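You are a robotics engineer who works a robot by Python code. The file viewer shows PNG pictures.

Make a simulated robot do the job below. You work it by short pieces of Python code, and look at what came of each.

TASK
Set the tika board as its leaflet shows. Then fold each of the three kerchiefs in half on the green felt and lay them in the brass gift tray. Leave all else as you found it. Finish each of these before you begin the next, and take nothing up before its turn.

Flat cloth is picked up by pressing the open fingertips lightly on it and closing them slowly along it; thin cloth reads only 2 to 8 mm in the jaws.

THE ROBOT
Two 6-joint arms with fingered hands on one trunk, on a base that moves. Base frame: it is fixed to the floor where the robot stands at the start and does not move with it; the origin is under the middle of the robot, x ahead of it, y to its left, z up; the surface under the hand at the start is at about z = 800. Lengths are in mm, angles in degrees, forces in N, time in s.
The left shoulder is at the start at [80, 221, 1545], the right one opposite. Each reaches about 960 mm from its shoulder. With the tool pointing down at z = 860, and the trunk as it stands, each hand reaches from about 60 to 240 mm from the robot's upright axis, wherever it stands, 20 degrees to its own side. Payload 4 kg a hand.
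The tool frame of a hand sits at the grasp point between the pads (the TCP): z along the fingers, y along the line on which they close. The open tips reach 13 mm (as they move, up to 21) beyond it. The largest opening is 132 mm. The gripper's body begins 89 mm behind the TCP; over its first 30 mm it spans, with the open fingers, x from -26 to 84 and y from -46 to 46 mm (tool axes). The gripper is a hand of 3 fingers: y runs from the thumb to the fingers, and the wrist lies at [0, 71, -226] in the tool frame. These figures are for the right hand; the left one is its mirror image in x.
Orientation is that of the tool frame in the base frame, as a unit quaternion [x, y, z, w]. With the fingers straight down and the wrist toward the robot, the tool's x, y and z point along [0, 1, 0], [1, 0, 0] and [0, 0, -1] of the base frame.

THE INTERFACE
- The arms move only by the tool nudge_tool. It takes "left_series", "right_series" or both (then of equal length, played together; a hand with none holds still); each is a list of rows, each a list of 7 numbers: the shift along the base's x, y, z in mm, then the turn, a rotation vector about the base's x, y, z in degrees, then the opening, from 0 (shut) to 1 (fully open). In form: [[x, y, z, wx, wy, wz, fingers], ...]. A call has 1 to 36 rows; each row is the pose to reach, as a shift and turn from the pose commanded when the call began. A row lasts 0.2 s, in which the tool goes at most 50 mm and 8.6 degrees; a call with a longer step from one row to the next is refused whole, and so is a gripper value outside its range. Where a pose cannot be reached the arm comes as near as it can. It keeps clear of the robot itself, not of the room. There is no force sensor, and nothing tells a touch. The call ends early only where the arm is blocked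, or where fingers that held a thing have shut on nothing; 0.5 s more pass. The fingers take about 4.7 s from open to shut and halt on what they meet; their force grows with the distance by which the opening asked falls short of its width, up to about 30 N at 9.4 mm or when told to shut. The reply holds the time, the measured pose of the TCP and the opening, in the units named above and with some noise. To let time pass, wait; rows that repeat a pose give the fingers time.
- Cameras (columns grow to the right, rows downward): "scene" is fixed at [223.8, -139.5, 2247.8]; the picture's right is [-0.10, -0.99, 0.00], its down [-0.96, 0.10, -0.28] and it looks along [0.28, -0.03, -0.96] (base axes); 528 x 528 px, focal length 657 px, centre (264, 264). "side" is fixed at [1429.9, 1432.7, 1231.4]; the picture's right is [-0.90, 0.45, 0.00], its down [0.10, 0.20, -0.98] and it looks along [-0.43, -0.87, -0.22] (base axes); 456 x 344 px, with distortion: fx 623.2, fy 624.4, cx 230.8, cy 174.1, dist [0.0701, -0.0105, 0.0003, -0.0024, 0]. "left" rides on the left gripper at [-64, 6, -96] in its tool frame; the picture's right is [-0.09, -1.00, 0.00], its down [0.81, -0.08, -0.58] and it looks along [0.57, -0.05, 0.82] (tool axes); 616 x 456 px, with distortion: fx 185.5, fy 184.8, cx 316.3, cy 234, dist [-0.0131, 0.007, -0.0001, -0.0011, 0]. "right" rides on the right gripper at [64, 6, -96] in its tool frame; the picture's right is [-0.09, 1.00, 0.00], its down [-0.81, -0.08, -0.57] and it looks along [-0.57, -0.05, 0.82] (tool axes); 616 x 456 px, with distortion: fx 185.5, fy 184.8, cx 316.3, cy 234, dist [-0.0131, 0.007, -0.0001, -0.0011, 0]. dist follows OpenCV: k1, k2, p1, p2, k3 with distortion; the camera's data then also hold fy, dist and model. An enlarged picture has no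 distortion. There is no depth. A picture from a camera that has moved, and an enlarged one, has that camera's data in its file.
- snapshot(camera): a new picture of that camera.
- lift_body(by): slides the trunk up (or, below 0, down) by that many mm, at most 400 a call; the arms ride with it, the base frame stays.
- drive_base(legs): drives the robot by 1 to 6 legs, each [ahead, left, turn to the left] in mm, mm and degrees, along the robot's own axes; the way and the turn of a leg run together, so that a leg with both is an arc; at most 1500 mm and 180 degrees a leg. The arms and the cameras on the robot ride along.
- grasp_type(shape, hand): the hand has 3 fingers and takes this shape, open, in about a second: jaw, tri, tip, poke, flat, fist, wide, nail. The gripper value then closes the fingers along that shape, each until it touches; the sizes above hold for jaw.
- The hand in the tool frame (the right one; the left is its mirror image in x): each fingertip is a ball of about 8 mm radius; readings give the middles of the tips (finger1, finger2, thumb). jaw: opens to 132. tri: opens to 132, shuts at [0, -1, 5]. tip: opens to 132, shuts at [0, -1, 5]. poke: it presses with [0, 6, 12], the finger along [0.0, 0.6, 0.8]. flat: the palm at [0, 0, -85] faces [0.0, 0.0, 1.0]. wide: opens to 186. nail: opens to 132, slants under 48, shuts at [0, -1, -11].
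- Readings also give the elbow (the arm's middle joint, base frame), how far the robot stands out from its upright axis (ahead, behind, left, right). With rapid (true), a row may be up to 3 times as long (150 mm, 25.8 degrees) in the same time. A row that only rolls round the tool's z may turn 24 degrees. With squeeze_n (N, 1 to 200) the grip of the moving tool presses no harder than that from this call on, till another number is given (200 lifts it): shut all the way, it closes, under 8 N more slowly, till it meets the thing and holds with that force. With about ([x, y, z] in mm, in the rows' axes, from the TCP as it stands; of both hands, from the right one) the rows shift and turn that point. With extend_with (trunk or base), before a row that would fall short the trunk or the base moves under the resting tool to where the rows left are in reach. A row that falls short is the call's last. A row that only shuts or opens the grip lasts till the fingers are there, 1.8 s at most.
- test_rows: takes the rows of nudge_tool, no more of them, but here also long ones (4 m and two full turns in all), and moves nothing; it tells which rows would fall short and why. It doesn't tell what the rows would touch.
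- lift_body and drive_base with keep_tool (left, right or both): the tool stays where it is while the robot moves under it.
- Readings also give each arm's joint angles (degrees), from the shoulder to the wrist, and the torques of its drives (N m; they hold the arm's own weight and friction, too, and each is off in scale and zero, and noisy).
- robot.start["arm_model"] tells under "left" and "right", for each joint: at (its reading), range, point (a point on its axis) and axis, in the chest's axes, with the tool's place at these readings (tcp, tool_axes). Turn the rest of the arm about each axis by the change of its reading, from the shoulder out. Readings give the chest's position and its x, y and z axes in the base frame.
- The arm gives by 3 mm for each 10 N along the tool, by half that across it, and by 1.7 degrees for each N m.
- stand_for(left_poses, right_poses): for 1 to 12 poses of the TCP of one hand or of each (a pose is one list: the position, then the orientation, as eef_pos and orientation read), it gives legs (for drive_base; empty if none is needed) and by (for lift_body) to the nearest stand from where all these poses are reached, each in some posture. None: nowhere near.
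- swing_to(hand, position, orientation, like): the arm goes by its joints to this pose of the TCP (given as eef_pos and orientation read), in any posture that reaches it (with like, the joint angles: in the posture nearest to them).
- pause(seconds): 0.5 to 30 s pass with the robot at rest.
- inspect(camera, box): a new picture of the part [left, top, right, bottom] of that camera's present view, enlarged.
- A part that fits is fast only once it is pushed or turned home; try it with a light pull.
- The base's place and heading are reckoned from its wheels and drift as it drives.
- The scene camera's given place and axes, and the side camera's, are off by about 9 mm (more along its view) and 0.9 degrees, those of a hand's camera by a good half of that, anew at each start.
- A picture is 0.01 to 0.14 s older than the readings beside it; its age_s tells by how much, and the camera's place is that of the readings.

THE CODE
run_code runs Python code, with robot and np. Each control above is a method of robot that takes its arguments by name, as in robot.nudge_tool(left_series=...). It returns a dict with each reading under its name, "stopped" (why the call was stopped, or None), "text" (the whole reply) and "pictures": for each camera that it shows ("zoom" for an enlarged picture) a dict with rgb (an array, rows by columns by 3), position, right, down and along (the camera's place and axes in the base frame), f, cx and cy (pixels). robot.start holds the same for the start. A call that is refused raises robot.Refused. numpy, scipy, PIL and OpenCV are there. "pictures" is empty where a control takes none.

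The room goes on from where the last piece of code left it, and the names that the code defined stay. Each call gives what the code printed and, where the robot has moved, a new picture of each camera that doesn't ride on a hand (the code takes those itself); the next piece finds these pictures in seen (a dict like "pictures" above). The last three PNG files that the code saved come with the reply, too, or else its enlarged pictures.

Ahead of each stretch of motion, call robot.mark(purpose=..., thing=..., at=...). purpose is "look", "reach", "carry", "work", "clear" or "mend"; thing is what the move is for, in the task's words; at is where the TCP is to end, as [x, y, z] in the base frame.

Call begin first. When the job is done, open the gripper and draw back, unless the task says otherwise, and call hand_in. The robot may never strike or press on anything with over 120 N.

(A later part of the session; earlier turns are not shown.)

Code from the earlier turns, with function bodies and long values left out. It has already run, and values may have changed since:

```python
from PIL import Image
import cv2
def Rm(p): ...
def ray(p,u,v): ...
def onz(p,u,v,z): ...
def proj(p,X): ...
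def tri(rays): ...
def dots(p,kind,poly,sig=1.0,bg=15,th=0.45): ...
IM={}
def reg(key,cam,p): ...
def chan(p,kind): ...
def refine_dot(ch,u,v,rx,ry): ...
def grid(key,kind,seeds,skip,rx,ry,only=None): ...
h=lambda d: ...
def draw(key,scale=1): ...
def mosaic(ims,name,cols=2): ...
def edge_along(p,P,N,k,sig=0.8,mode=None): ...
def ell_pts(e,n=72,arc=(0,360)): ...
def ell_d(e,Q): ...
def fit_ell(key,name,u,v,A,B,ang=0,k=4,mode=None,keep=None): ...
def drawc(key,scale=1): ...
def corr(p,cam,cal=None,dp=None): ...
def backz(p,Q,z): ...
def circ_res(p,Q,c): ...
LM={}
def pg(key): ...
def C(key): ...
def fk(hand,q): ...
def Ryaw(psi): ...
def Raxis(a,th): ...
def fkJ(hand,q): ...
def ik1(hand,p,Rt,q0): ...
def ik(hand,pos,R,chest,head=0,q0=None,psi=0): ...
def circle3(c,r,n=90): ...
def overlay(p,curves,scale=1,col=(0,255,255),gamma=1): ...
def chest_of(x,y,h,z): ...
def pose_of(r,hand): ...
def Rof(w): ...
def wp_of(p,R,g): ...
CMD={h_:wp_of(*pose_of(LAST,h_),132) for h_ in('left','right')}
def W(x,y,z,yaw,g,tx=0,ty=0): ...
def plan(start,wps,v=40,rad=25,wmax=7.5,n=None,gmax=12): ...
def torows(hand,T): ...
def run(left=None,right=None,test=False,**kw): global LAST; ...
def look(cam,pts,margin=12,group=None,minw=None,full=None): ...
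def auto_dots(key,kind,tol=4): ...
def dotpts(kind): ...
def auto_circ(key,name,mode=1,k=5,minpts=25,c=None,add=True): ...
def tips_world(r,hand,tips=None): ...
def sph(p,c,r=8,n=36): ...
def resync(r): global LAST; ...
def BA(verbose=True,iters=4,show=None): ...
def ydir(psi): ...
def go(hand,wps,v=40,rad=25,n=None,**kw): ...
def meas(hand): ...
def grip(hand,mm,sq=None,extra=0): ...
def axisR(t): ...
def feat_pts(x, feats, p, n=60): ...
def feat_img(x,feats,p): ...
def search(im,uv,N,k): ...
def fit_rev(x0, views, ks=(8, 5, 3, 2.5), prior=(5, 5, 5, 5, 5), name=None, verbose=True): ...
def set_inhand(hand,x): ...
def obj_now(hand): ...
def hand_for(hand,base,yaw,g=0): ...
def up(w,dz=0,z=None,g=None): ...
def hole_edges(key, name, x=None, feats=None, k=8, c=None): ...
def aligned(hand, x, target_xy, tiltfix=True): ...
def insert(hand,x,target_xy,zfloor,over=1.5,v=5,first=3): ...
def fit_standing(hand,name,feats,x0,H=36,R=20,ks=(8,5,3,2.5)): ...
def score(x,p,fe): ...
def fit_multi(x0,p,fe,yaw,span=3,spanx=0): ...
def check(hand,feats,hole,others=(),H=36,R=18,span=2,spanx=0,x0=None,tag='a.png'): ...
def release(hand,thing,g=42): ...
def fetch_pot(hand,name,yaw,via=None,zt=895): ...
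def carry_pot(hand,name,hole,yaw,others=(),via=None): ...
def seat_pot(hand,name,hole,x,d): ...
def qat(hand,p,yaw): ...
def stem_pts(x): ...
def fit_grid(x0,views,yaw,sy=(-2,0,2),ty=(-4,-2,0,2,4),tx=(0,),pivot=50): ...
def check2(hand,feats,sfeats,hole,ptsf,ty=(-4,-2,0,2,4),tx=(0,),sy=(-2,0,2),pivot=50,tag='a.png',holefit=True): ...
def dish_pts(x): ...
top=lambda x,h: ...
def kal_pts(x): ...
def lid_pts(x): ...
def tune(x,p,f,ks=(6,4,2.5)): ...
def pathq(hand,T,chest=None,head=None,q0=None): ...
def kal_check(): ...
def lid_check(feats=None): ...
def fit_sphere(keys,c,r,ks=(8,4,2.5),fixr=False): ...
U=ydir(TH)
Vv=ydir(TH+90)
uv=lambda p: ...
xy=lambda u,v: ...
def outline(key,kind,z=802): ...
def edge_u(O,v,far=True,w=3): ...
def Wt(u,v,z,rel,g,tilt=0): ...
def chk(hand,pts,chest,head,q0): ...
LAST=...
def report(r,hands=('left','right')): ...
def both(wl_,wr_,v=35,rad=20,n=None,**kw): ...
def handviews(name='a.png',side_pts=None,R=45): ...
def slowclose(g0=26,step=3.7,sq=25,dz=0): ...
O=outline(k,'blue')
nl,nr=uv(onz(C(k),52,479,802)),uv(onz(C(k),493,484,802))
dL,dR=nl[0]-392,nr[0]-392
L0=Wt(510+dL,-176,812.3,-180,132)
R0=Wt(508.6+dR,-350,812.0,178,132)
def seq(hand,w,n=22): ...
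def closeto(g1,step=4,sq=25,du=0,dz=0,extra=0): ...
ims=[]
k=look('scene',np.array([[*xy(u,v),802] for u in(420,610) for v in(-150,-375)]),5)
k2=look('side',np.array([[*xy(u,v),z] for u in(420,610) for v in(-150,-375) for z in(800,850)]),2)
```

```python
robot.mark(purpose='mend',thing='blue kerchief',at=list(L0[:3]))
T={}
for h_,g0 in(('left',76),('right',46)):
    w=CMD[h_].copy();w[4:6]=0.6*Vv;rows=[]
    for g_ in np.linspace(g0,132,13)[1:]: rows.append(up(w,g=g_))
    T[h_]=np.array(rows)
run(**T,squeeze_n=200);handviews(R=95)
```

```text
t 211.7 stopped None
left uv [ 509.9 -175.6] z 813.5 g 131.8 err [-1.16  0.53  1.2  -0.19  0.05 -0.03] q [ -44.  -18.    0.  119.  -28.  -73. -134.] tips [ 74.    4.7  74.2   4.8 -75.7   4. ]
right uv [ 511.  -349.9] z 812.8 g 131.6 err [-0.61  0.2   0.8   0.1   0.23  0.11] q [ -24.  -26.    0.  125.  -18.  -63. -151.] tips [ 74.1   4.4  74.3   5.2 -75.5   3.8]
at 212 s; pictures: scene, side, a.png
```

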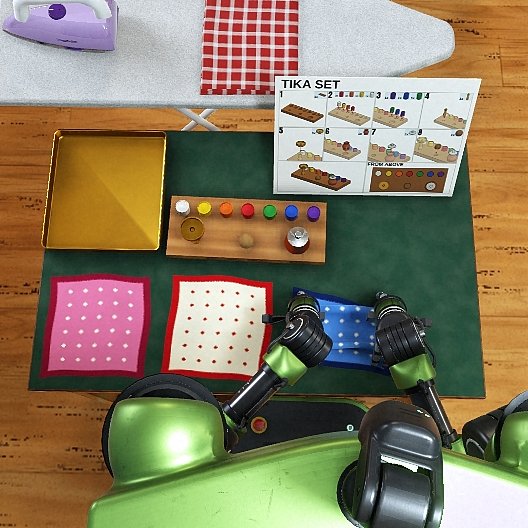

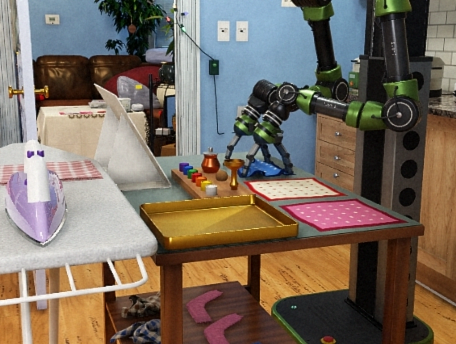

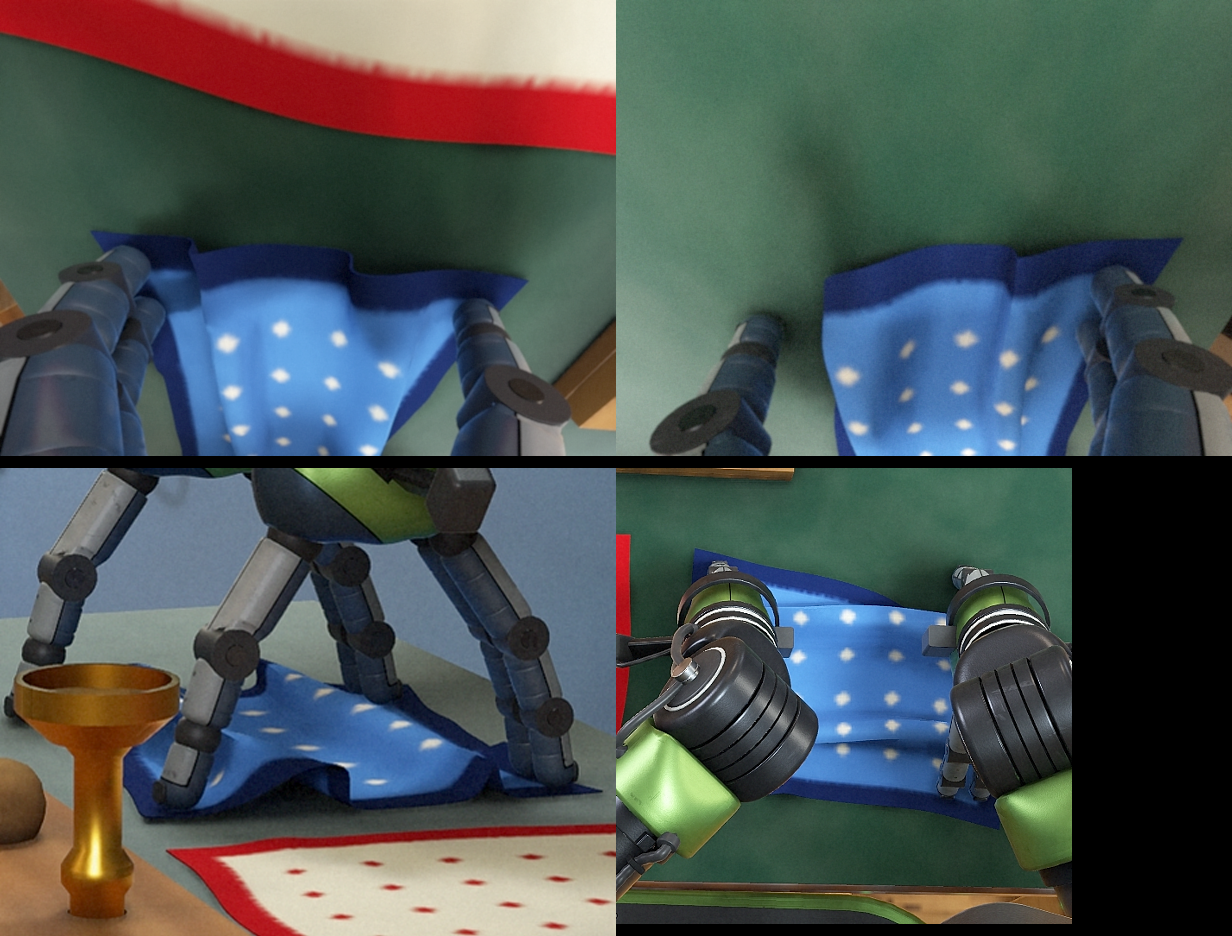

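```python
REL={'left':-180,'right':178}
def tipw(hand,tip,u,v,z,g,tilt=0,rel=None):
    # pose that puts the fingers' (F) or thumb's (T) tip centre at u,v,z; tilt>0: thumb higher
    w=Wt(0,0,0,REL[hand] if rel is None else rel,g,tilt);t=np.array([0,g/2+8,5]) if tip=='F' else np.array([0,-(g/2+9),4.2])
    w[:3]=np.r_[xy(u,v),z]-Rof(w)@t;return w
def tipnow(hand,tip):
    P=tips_world(LAST,hand);p=P[:2].mean(0) if tip=='F' else P[2];return np.r_[uv(p),p[2]]
for h_ in CMD: print(tipnow(h_,'F'),tipnow(h_,'T'))
T={}
for h_,v_,u1 in(('left',-176,409),('right',-350,418)):
    u0=tipnow(h_,'F')[0]+.8
    T[h_]=np.vstack([plan(CMD[h_],[tipw(h_,'F',u0,v_,807.8,132,2)],n=2),plan(tipw(h_,'F',u0,v_,807.8,132,2),[tipw(h_,'F',u1,v_,807.8,132,2)],n=7),plan(tipw(h_,'F',u1,v_,807.8,132,2),[tipw(h_,'F',u1,v_,815,132,2)],n=2)])
    print(pathq(h_,T[h_]))
run(**T);handviews(R=105)
```

```text
[ 435.73 -175.41  809.49] [ 585.53 -175.57  808.75]
[ 436.79 -347.65  808.97] [ 586.42 -352.25  808.02]
{'err': np.float64(0.0), 'margin': array([ 57.,  44.,  25., 132.,  41.,  39.])}
{'err': np.float64(0.0), 'margin': array([ 80.,  36.,  19., 143.,  53.,  21.])}
t 214.4 stopped None
left uv [ 482.2 -175.7] z 822.8 g 130.7 err [-0.55  0.32  0.22 -0.19  0.13  0.21] q [ -50.  -22.    0.  123.  -32.  -74. -128.] tips [ 74.    4.7  74.2   4.8 -75.1   3.9]
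right uv [ 491.  -352.8] z 822.8 g 131.8 err [-0.74 -0.15  0.22 -0.06  0.27  0.36] q [ -27.  -31.    0.  129.  -21.  -61. -147.] tips [ 74.1   4.4  73.    4.5 -74.7   5. ]
at 214 s; pictures: scene, side, a.png
```

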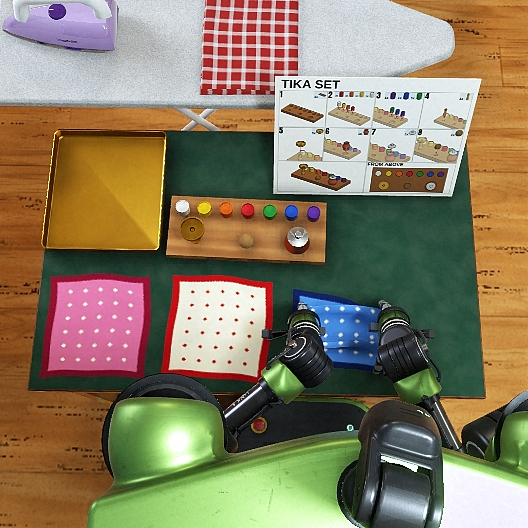

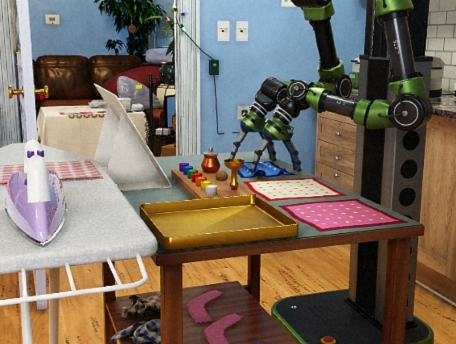

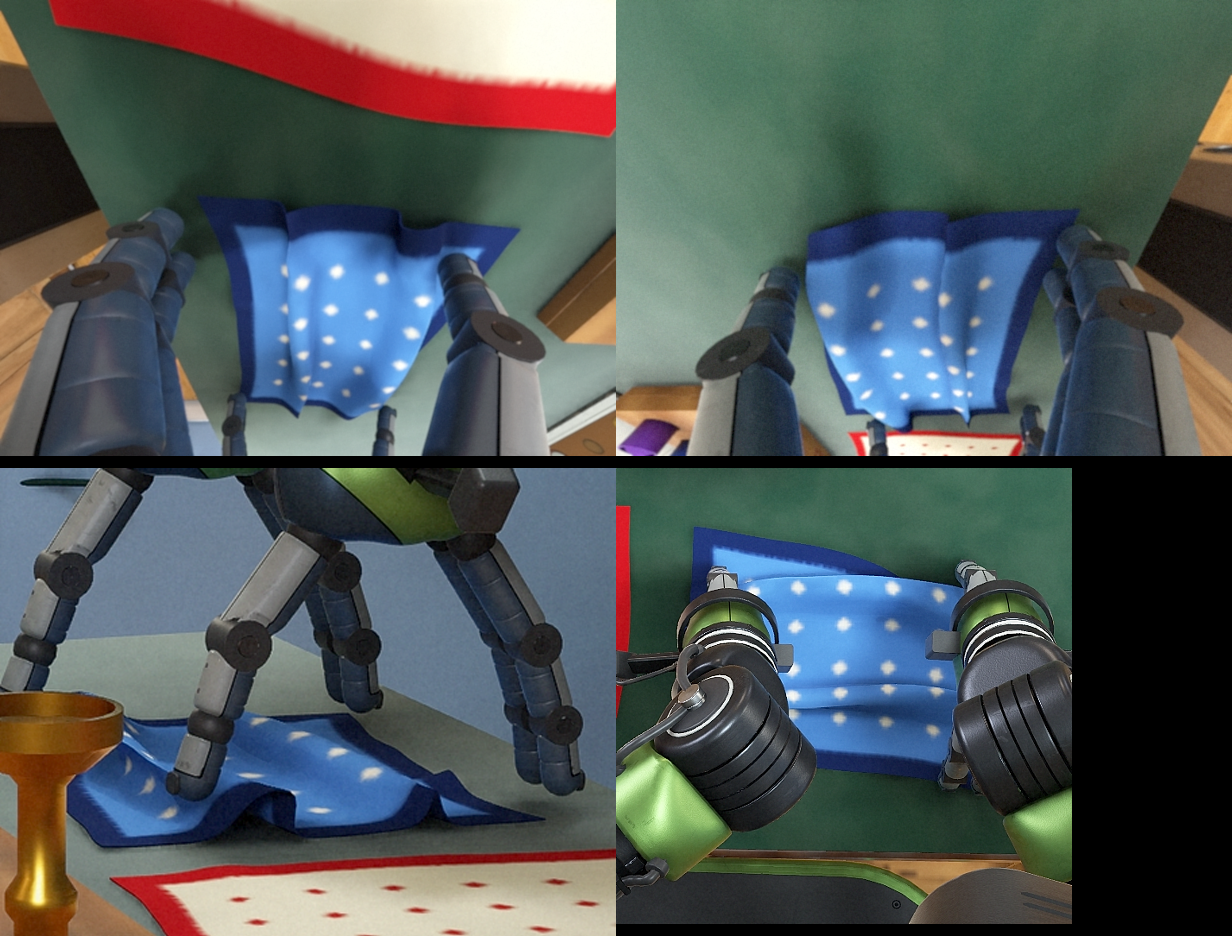

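```python
ks_=[k for k in IM if '#' in k and int(k.split('#')[1])>=170];print(ks_)
L=[k for k in ks_ if k.startswith('left')];R=[k for k in ks_ if k.startswith('right')];print(L,R)
for k,pts in zip([L[0],L[1],L[3],L[4]],[[(17,213),(574,263)],[(110,228),(487,265)],[(92,232),(527,281)],[(199,198),(519,229)]]): print(k,[uv(onz(C(k),*q,802)).round(1) for q in pts])
for k,pts in zip([R[0],R[1],R[3],R[4]],[[(1223-616,225),(660-616,286)],[(1104-616,231)],[(1183-616,239)],[(1078-616,209)]]): print(k,[uv(onz(C(k),*q,802)).round(1) for q in pts])
k=look('side',np.array([[*xy(u,v),z] for u in(400,610) for v in(-150,-375) for z in(800,840)]),2)
ims=[overlay(C(k),[],2,gamma=.6)]
for h_ in('right',):
    kk=look(h_,np.array([[*xy(u,-370),z] for u in(410,570) for z in(800,830)]),10);ims.append(overlay(C(kk),[],1.5,gamma=.6))
mosaic(ims,'a.png')
```

```text
['scene#170', 'left#171', 'right#172', 'side#173', 'scene#174', 'left#175', 'right#176', 'side#177', 'scene#178', 'left#179', 'right#180', 'scene#181', 'side#182', 'left#183', 'right#184', 'side#185', 'scene#186', 'left#187', 'right#188', 'side#189', 'scene#190']
['left#171', 'left#175', 'left#179', 'left#183', 'left#187'] ['right#172', 'right#176', 'right#180', 'right#184', 'right#188']
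left#171 [array([ 393.9, -148.3]), array([ 624.3, -149.6])]
left#175 [array([ 427.3, -151.8]), array([ 587. , -154.3])]
left#183 [array([ 419.7, -153.4]), array([ 608.1, -159.1])]
left#187 [array([ 420.4, -154. ]), array([ 601.8, -158.7])]
right#172 [array([ 394.8, -375.2]), array([ 623.8, -375.5])]
right#176 [array([ 436.3, -377.1])]
right#184 [array([ 407.2, -371.2])]
right#188 [array([ 409.7, -371.5])]
at 214 s; pictures: a.png
```

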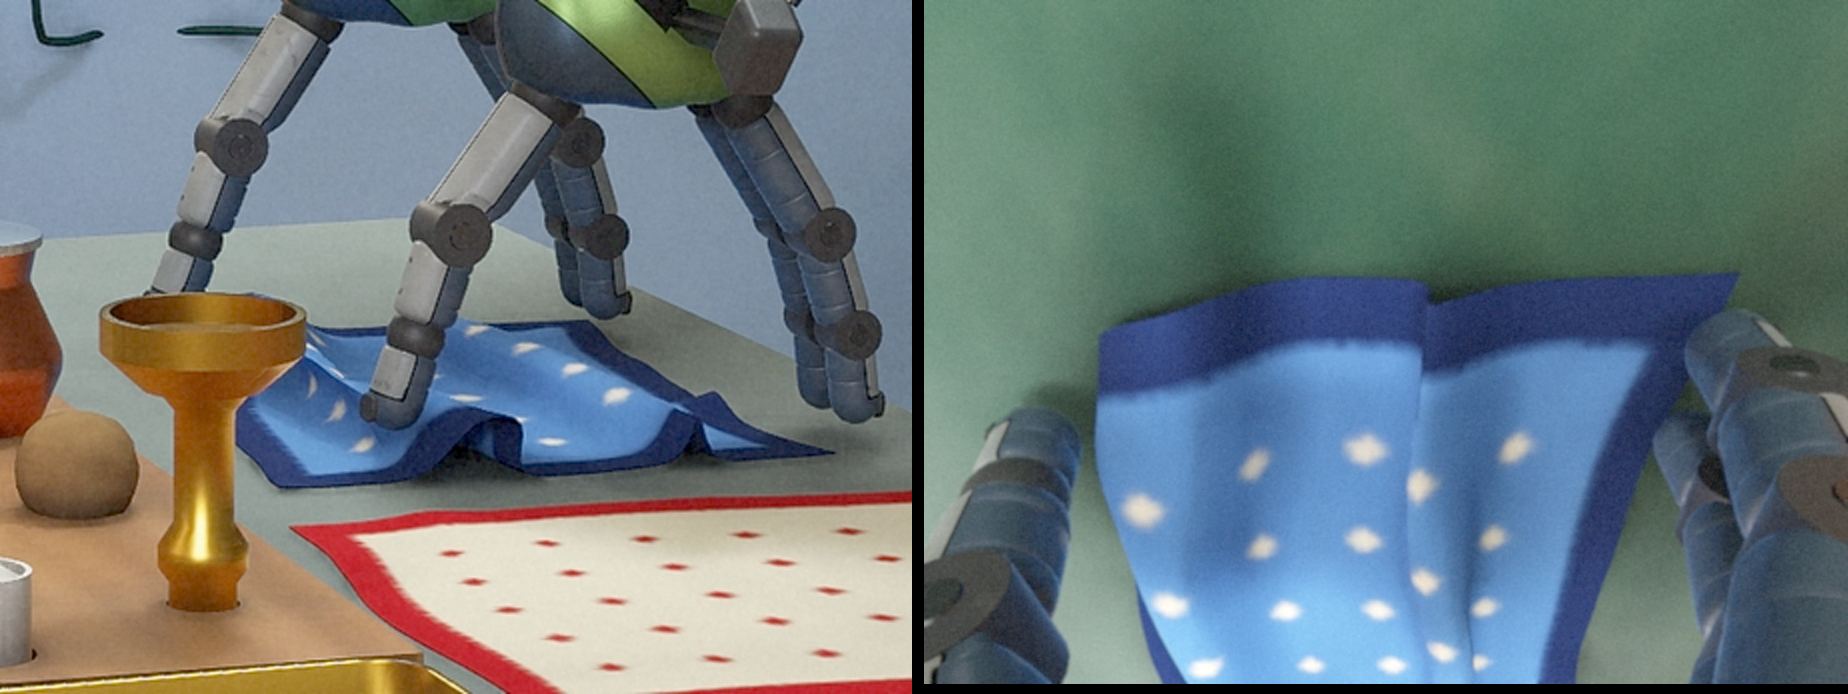

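```python
for j in(0,4): print(j,[uv(LM[f'blue{i}{j}']).round(0) for i in range(6)])
kl=look('left',np.array([[*xy(u,v),z] for u in(415,605) for v in(-150,-230) for z in(800,825)]),6)
kr=look('right',np.array([[*xy(u,v),z] for u in(405,570) for v in(-375,-300) for z in(800,825)]),6)
def gridov(k,us,vs,s=1.5):
    p=C(k);im=overlay(p,[np.array([[*xy(u,v),802] for v in np.linspace(vs[0],vs[1],25)]) for u in us],s,gamma=.6,col=(255,255,0))
    for u in us:
        q=proj(p,[*xy(u,vs[0]),802])[0]*s;cv2.putText(im,str(u),(int(q[0])-14,int(q[1])-6),0,.45,(255,255,0),1)
    return im
mosaic([gridov(kl,range(420,621,20),(-140,-200)),gridov(kr,range(400,581,20),(-385,-325))],'a.png')
```

```text
0 [array([ 587., -198.]), array([ 557., -199.]), array([ 526., -197.]), array([ 496., -194.]), array([ 465., -193.]), array([ 434., -193.])]
4 [array([ 587., -333.]), array([ 556., -336.]), array([ 526., -336.]), array([ 495., -334.]), array([ 464., -330.]), array([ 434., -329.])]
at 214 s; pictures: a.png
```

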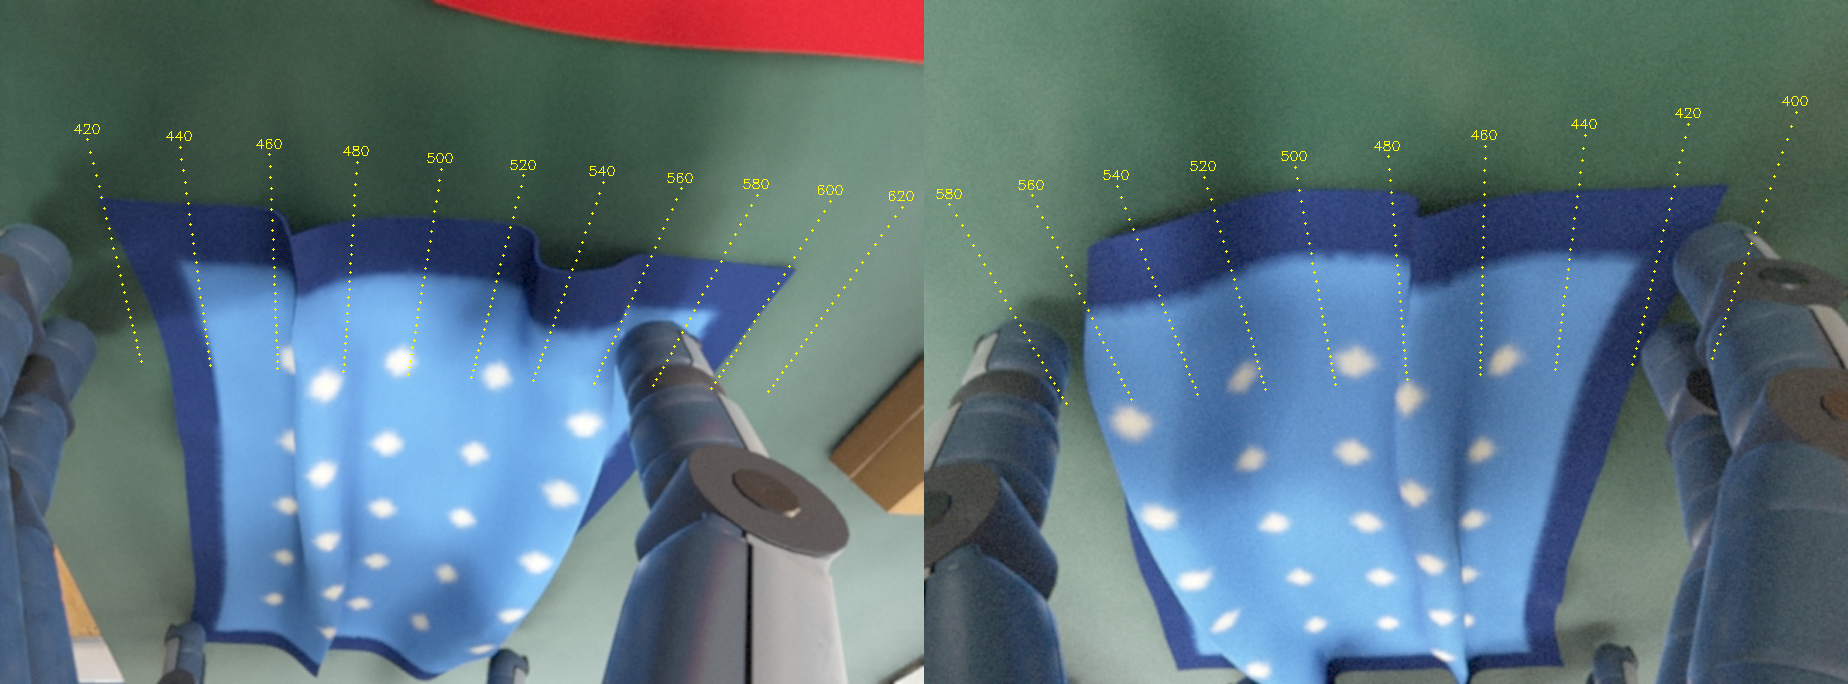

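```python
ZT={'left':807.2,'right':806.6};VB={'left':-178,'right':-350}
T={}
for h_,u0,du in(('left',529,26),('right',526,22)):
    f=lambda u,z:tipw(h_,'T',u,VB[h_],z,132,-1)
    t0=tipnow(h_,'T');a=plan(CMD[h_],[tipw(h_,'T',t0[0],VB[h_],843,132,0.5),f(u0-2,843),f(u0-2,825),f(u0,812)],n=9,rad=12)
    b=plan(a[-1],[f(u0,ZT[h_])],n=3);c=plan(b[-1],[f(u0+du,ZT[h_])],n=11);T[h_]=np.vstack([a,b,c]);print(pathq(h_,T[h_]))
run(**T);print([tipnow(h_,'T') for h_ in CMD])
def gridviews(name='a.png',us=range(400,641,20)):
    kl=look('left',np.array([[*xy(u,VB['left']+dv),z] for u in(us[0],us[-1]) for dv in(30,-50) for z in(800,825)]),4)
    kr=look('right',np.array([[*xy(u,VB['right']+dv),z] for u in(us[0],us[-1]) for dv in(-30,50) for z in(800,825)]),4)
    k=look('side',np.array([[*xy(u,v),z] for u in(us[0],us[-1]) for v in(VB['left']+25,VB['right']-25) for z in(800,850)]),2)
    k2=look('scene',np.array([[*xy(u,v),802] for u in(us[0],us[-1]) for v in(VB['left']+35,VB['right']-35)]),4)
    mosaic([gridov(kl,us,(VB['left']+40,VB['left']+10),1.4),gridov(kr,us,(VB['right']-40,VB['right']-10),1.4),overlay(C(k),[],1.85,gamma=.65),overlay(C(k2),[],1.2,gamma=.7)],name);return kl,kr,k,k2
gridviews()
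```

```text
{'err': np.float64(0.0), 'margin': array([ 53.,  43.,  19., 132.,  34.,  41.])}
{'err': np.float64(0.0), 'margin': array([ 74.,  31.,  13., 141.,  47.,  24.])}
t 219.7 stopped None
left uv [ 478.8 -178.3] z 814.1 g 131.2 err [-1.34 -0.1   1.39  0.05 -0.07 -0.18] q [ -49.  -21.    0.  122.  -30.  -75. -129.] tips [ 74.    4.7  74.2   4.8 -73.9   4.5]
right uv [ 472.  -347.1] z 814.0 g 131.1 err [-1.07  0.41  1.89 -0.06  0.18 -0.28] q [ -30.  -32.    0.  128.  -22.  -63. -144.] tips [ 74.1   4.4  73.    4.5 -74.8   4.3]
[array([ 552.6 , -177.7 ,  808.56]), array([ 546.7 , -350.07,  808.73])]
at 220 s; pictures: scene, side, a.png
```

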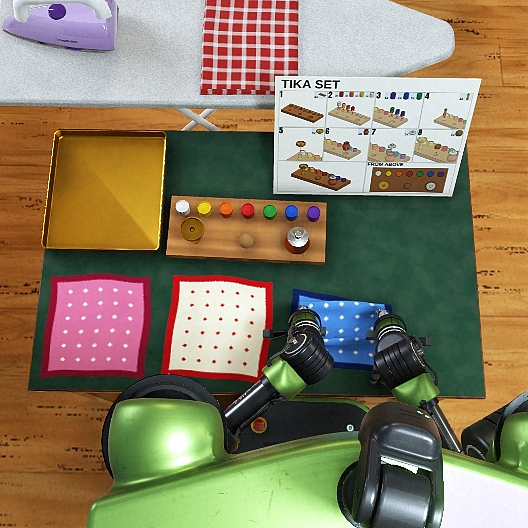

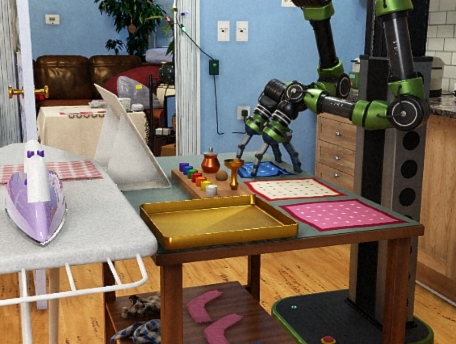

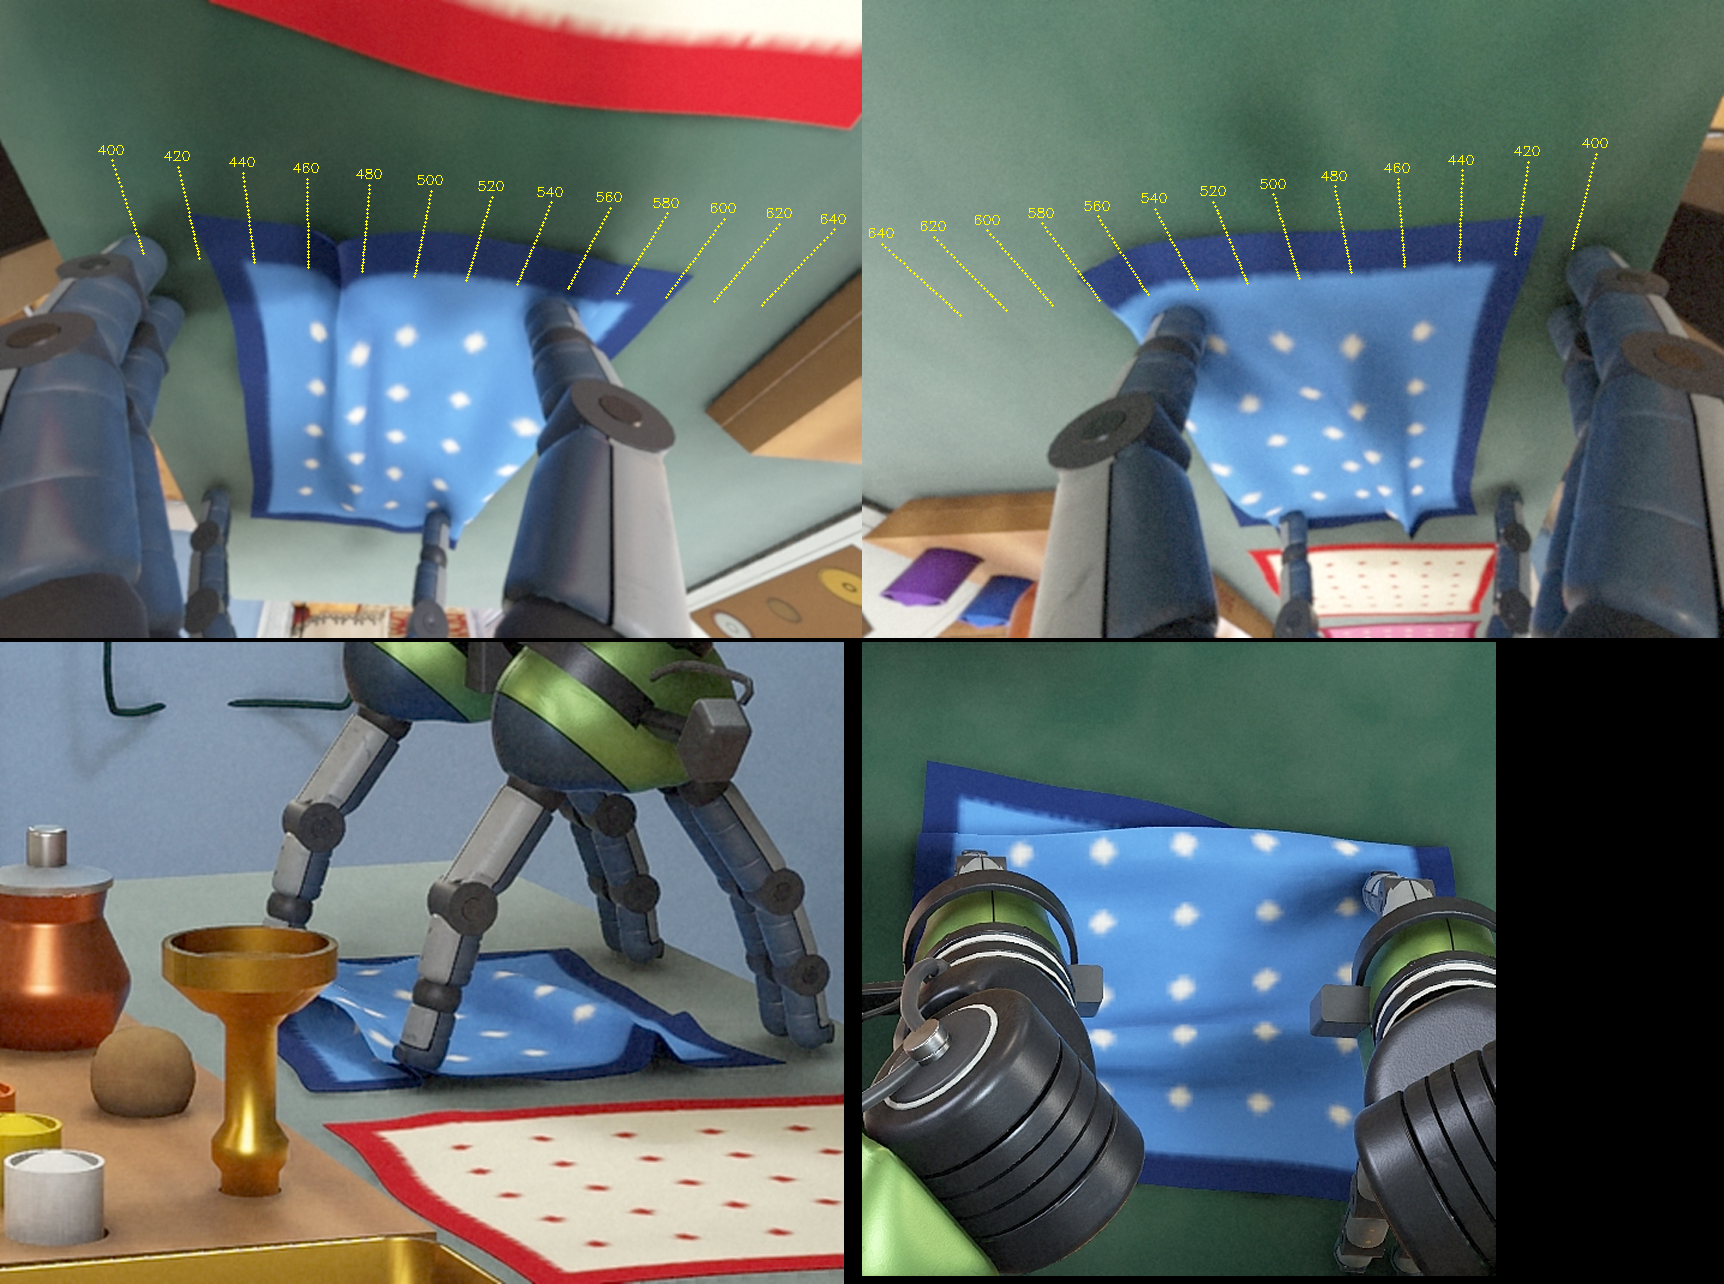

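```python
ks=gridviews('a.png')
s=robot.snapshot(camera='scene')['pictures']['scene'];Image.fromarray(s['rgb']).resize((1056,1056),Image.LANCZOS).save('b.png')
```

```text
at 220 s; pictures: a.png, b.png
```

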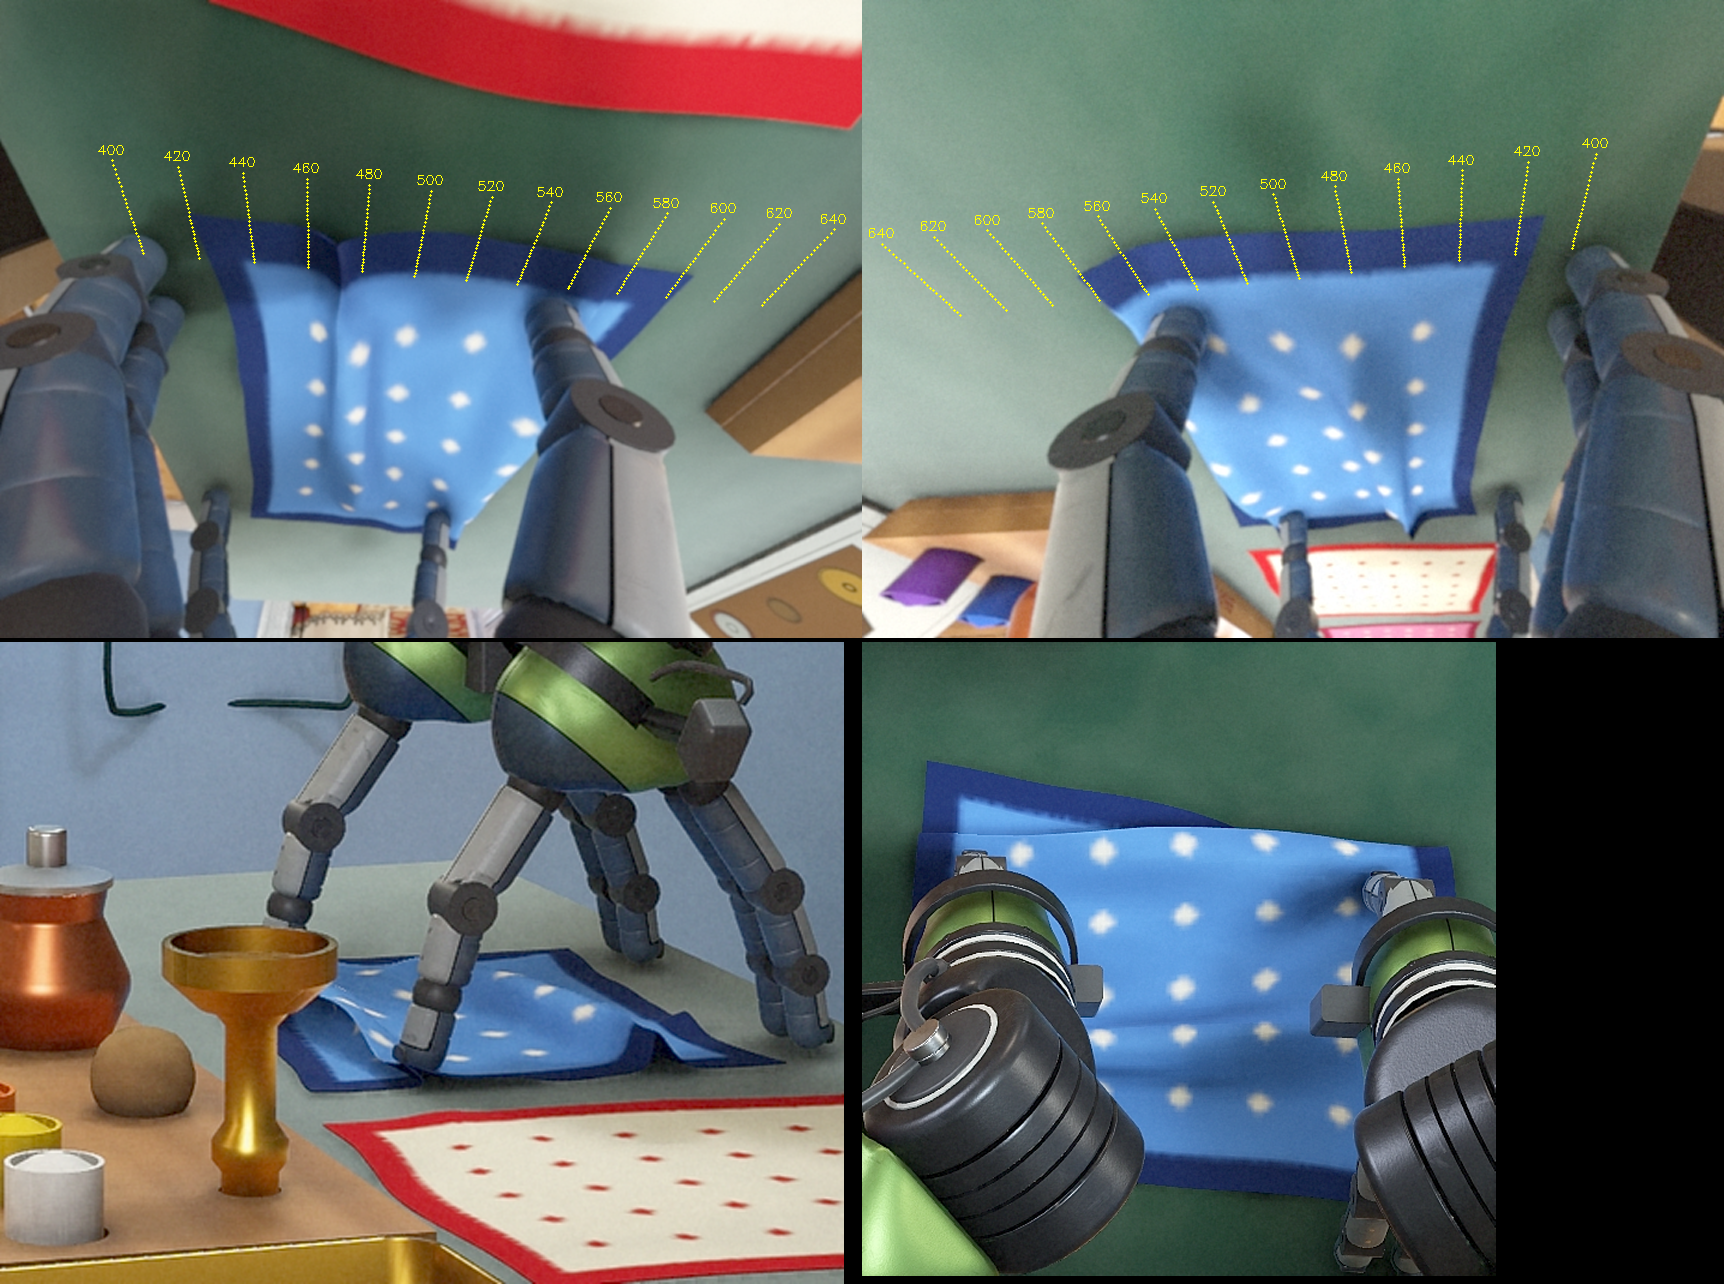

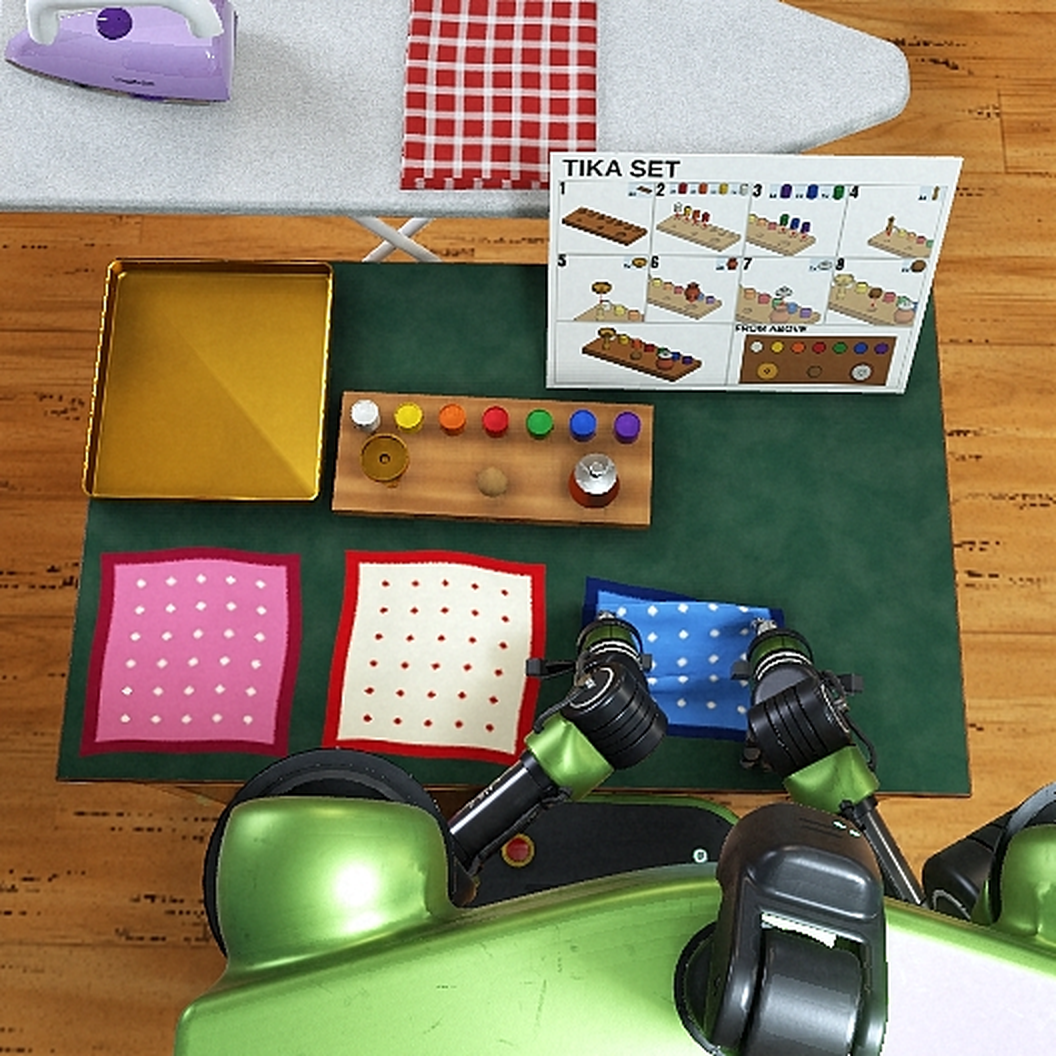

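```python
k1=look('side',np.array([[*xy(u,v),z] for u in(410,520) for v in(-148,-200) for z in(800,830)]),1)
k2=look('side',np.array([[*xy(u,v),z] for u in(510,620) for v in(-148,-200) for z in(800,830)]),1)
k3=look('right',np.array([[*xy(u,v),z] for u in(410,620) for v in(-148,-220) for z in(800,830)]),2)
k4=look('left',np.array([[*xy(u,v),z] for u in(410,620) for v in(-376,-300) for z in(800,830)]),2)
mosaic([overlay(C(k1),[],1.85,gamma=.6),overlay(C(k2),[],1.85,gamma=.6),overlay(C(k3),[],1.37,gamma=.8),overlay(C(k4),[],1.37,gamma=.8)],'a.png')
print(k1,k2,k3,k4,ks)
```

```text
side#203 side#204 right#205 left#206 ('left#199', 'right#200', 'side#201', 'scene#202')
at 220 s; pictures: a.png
```

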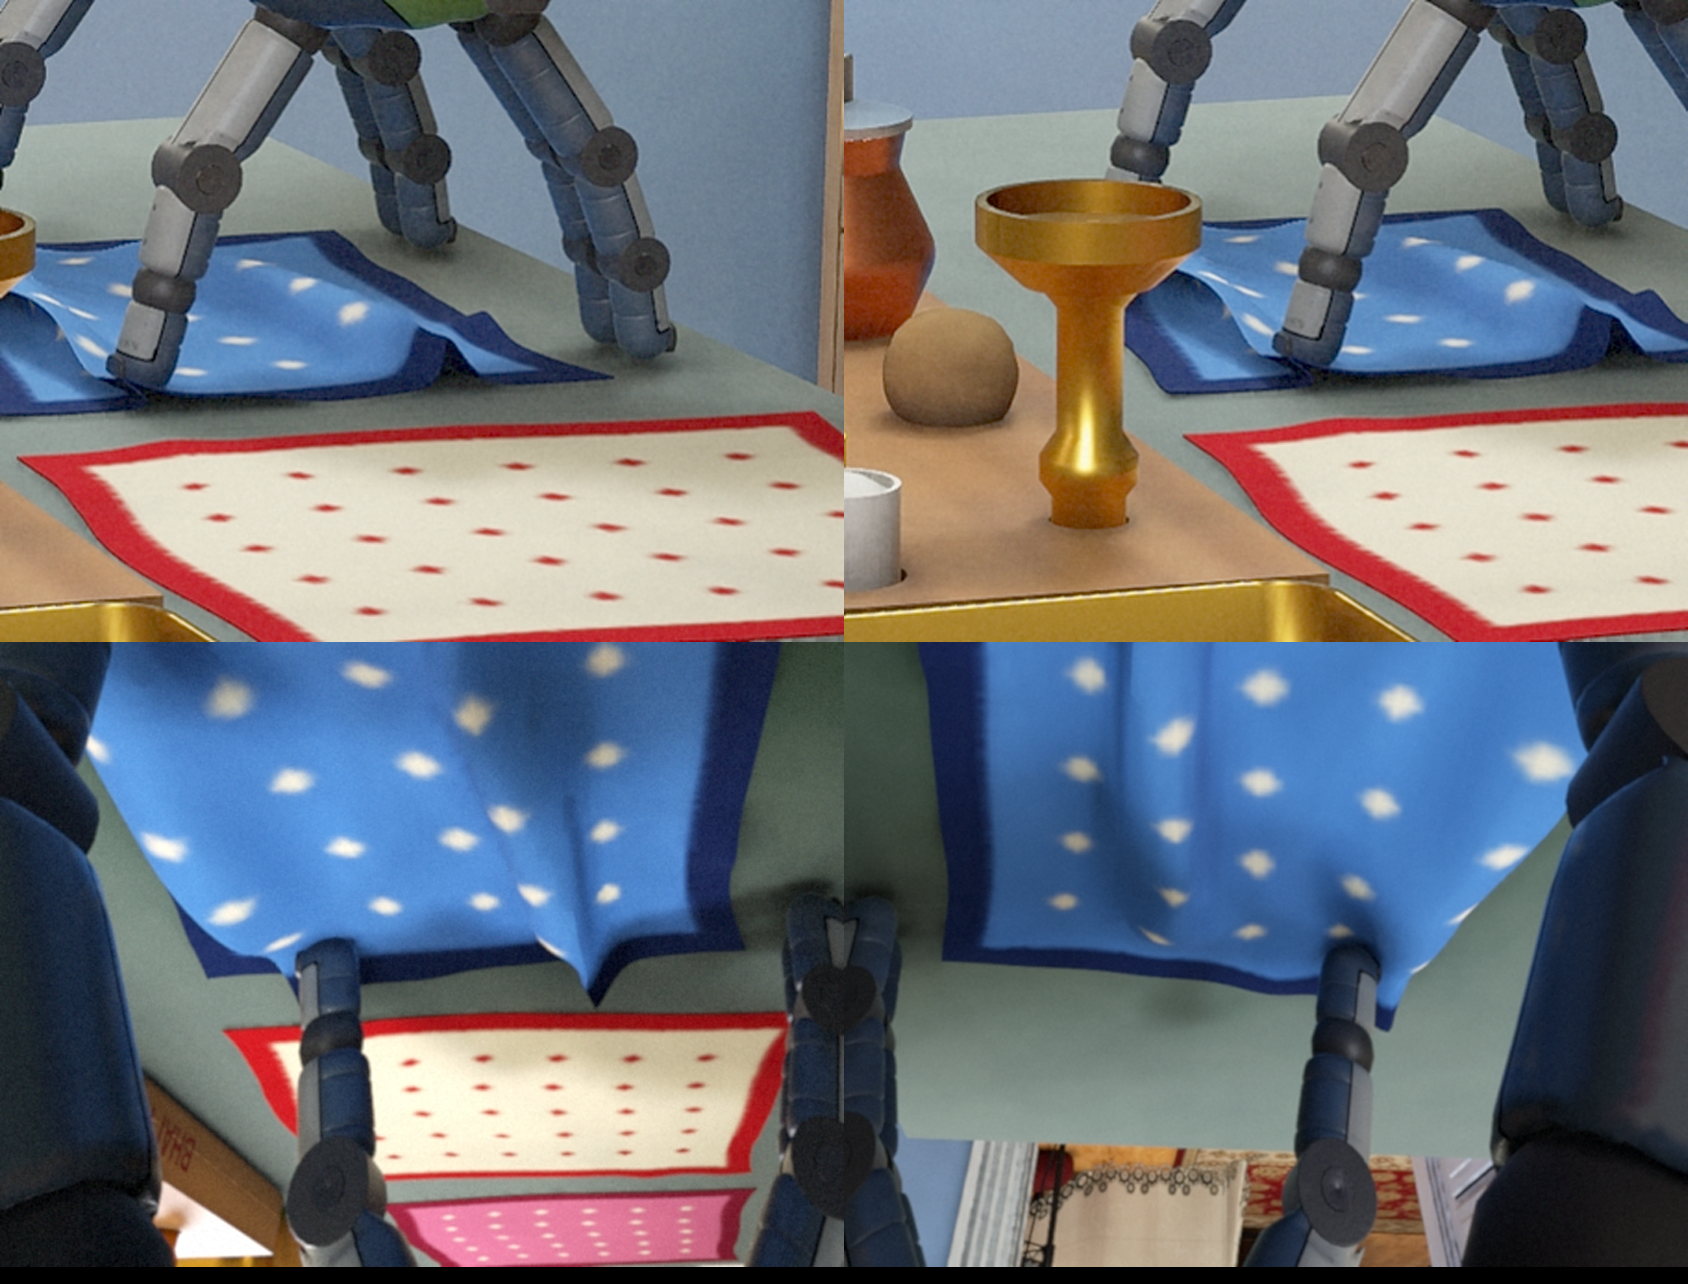

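```python
print(REL,ZT,VB,[tipnow(h_,'T') for h_ in CMD])
zt=806.8
wl=[tipw('left','T',552.6,-178,818,132,-2),tipw('left','T',532,-178,818,132,-2),tipw('left','T',532,-178,zt,132,-2)]
robot.mark(purpose='mend',thing='blue kerchief',at=[float(x) for x in tipw('left','T',561,-178,zt,132,-2)[:3]])
T1=plan(CMD['left'],wl,v=14,rad=6)
T2=plan(T1[-1],[tipw('left','T',561,-178,zt,132,-2)],v=2.6)
Tl=np.vstack([T1,T1[-1:],T2])
Tr=np.vstack([[CMD['right']]*(len(Tl)-5),plan(CMD['right'],[tipw('right','T',554,-350,zt,132,-2)],n=5)])
r=run(left=Tl,right=Tr)
print([tipnow(h_,t_).round(1) for h_ in CMD for t_ in 'TF'])
ks=gridviews('a.png')
```

```text
{'left': -180, 'right': 178} {'left': 807.2, 'right': 806.6} {'left': -178, 'right': -350} [array([ 552.6 , -177.7 ,  808.56]), array([ 546.7 , -350.07,  808.73])]
t 224.8 stopped None
left uv [ 484.7 -177.7] z 815.1 g 130.9 err [-1.4   0.51  1.49 -0.11 -0.13 -0.21] q [ -47.  -20.    0.  121.  -28.  -75. -131.] tips [ 74.    4.7  74.2   4.8 -74.5   4.1]
right uv [ 478.7 -346.8] z 815.4 g 130.9 err [-0.44  0.62  1.79 -0.06  0.3  -0.32] q [ -29.  -30.    0.  128.  -20.  -64. -147.] tips [ 74.1   4.4  73.    4.5 -74.8   4.3]
[array([ 559.1, -177.5,  808.7]), array([ 410.5, -177.6,  812.7]), array([ 553.3, -349.8,  808.8]), array([ 405.1, -344.4,  813.2])]
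at 225 s; pictures: scene, side, a.png
```

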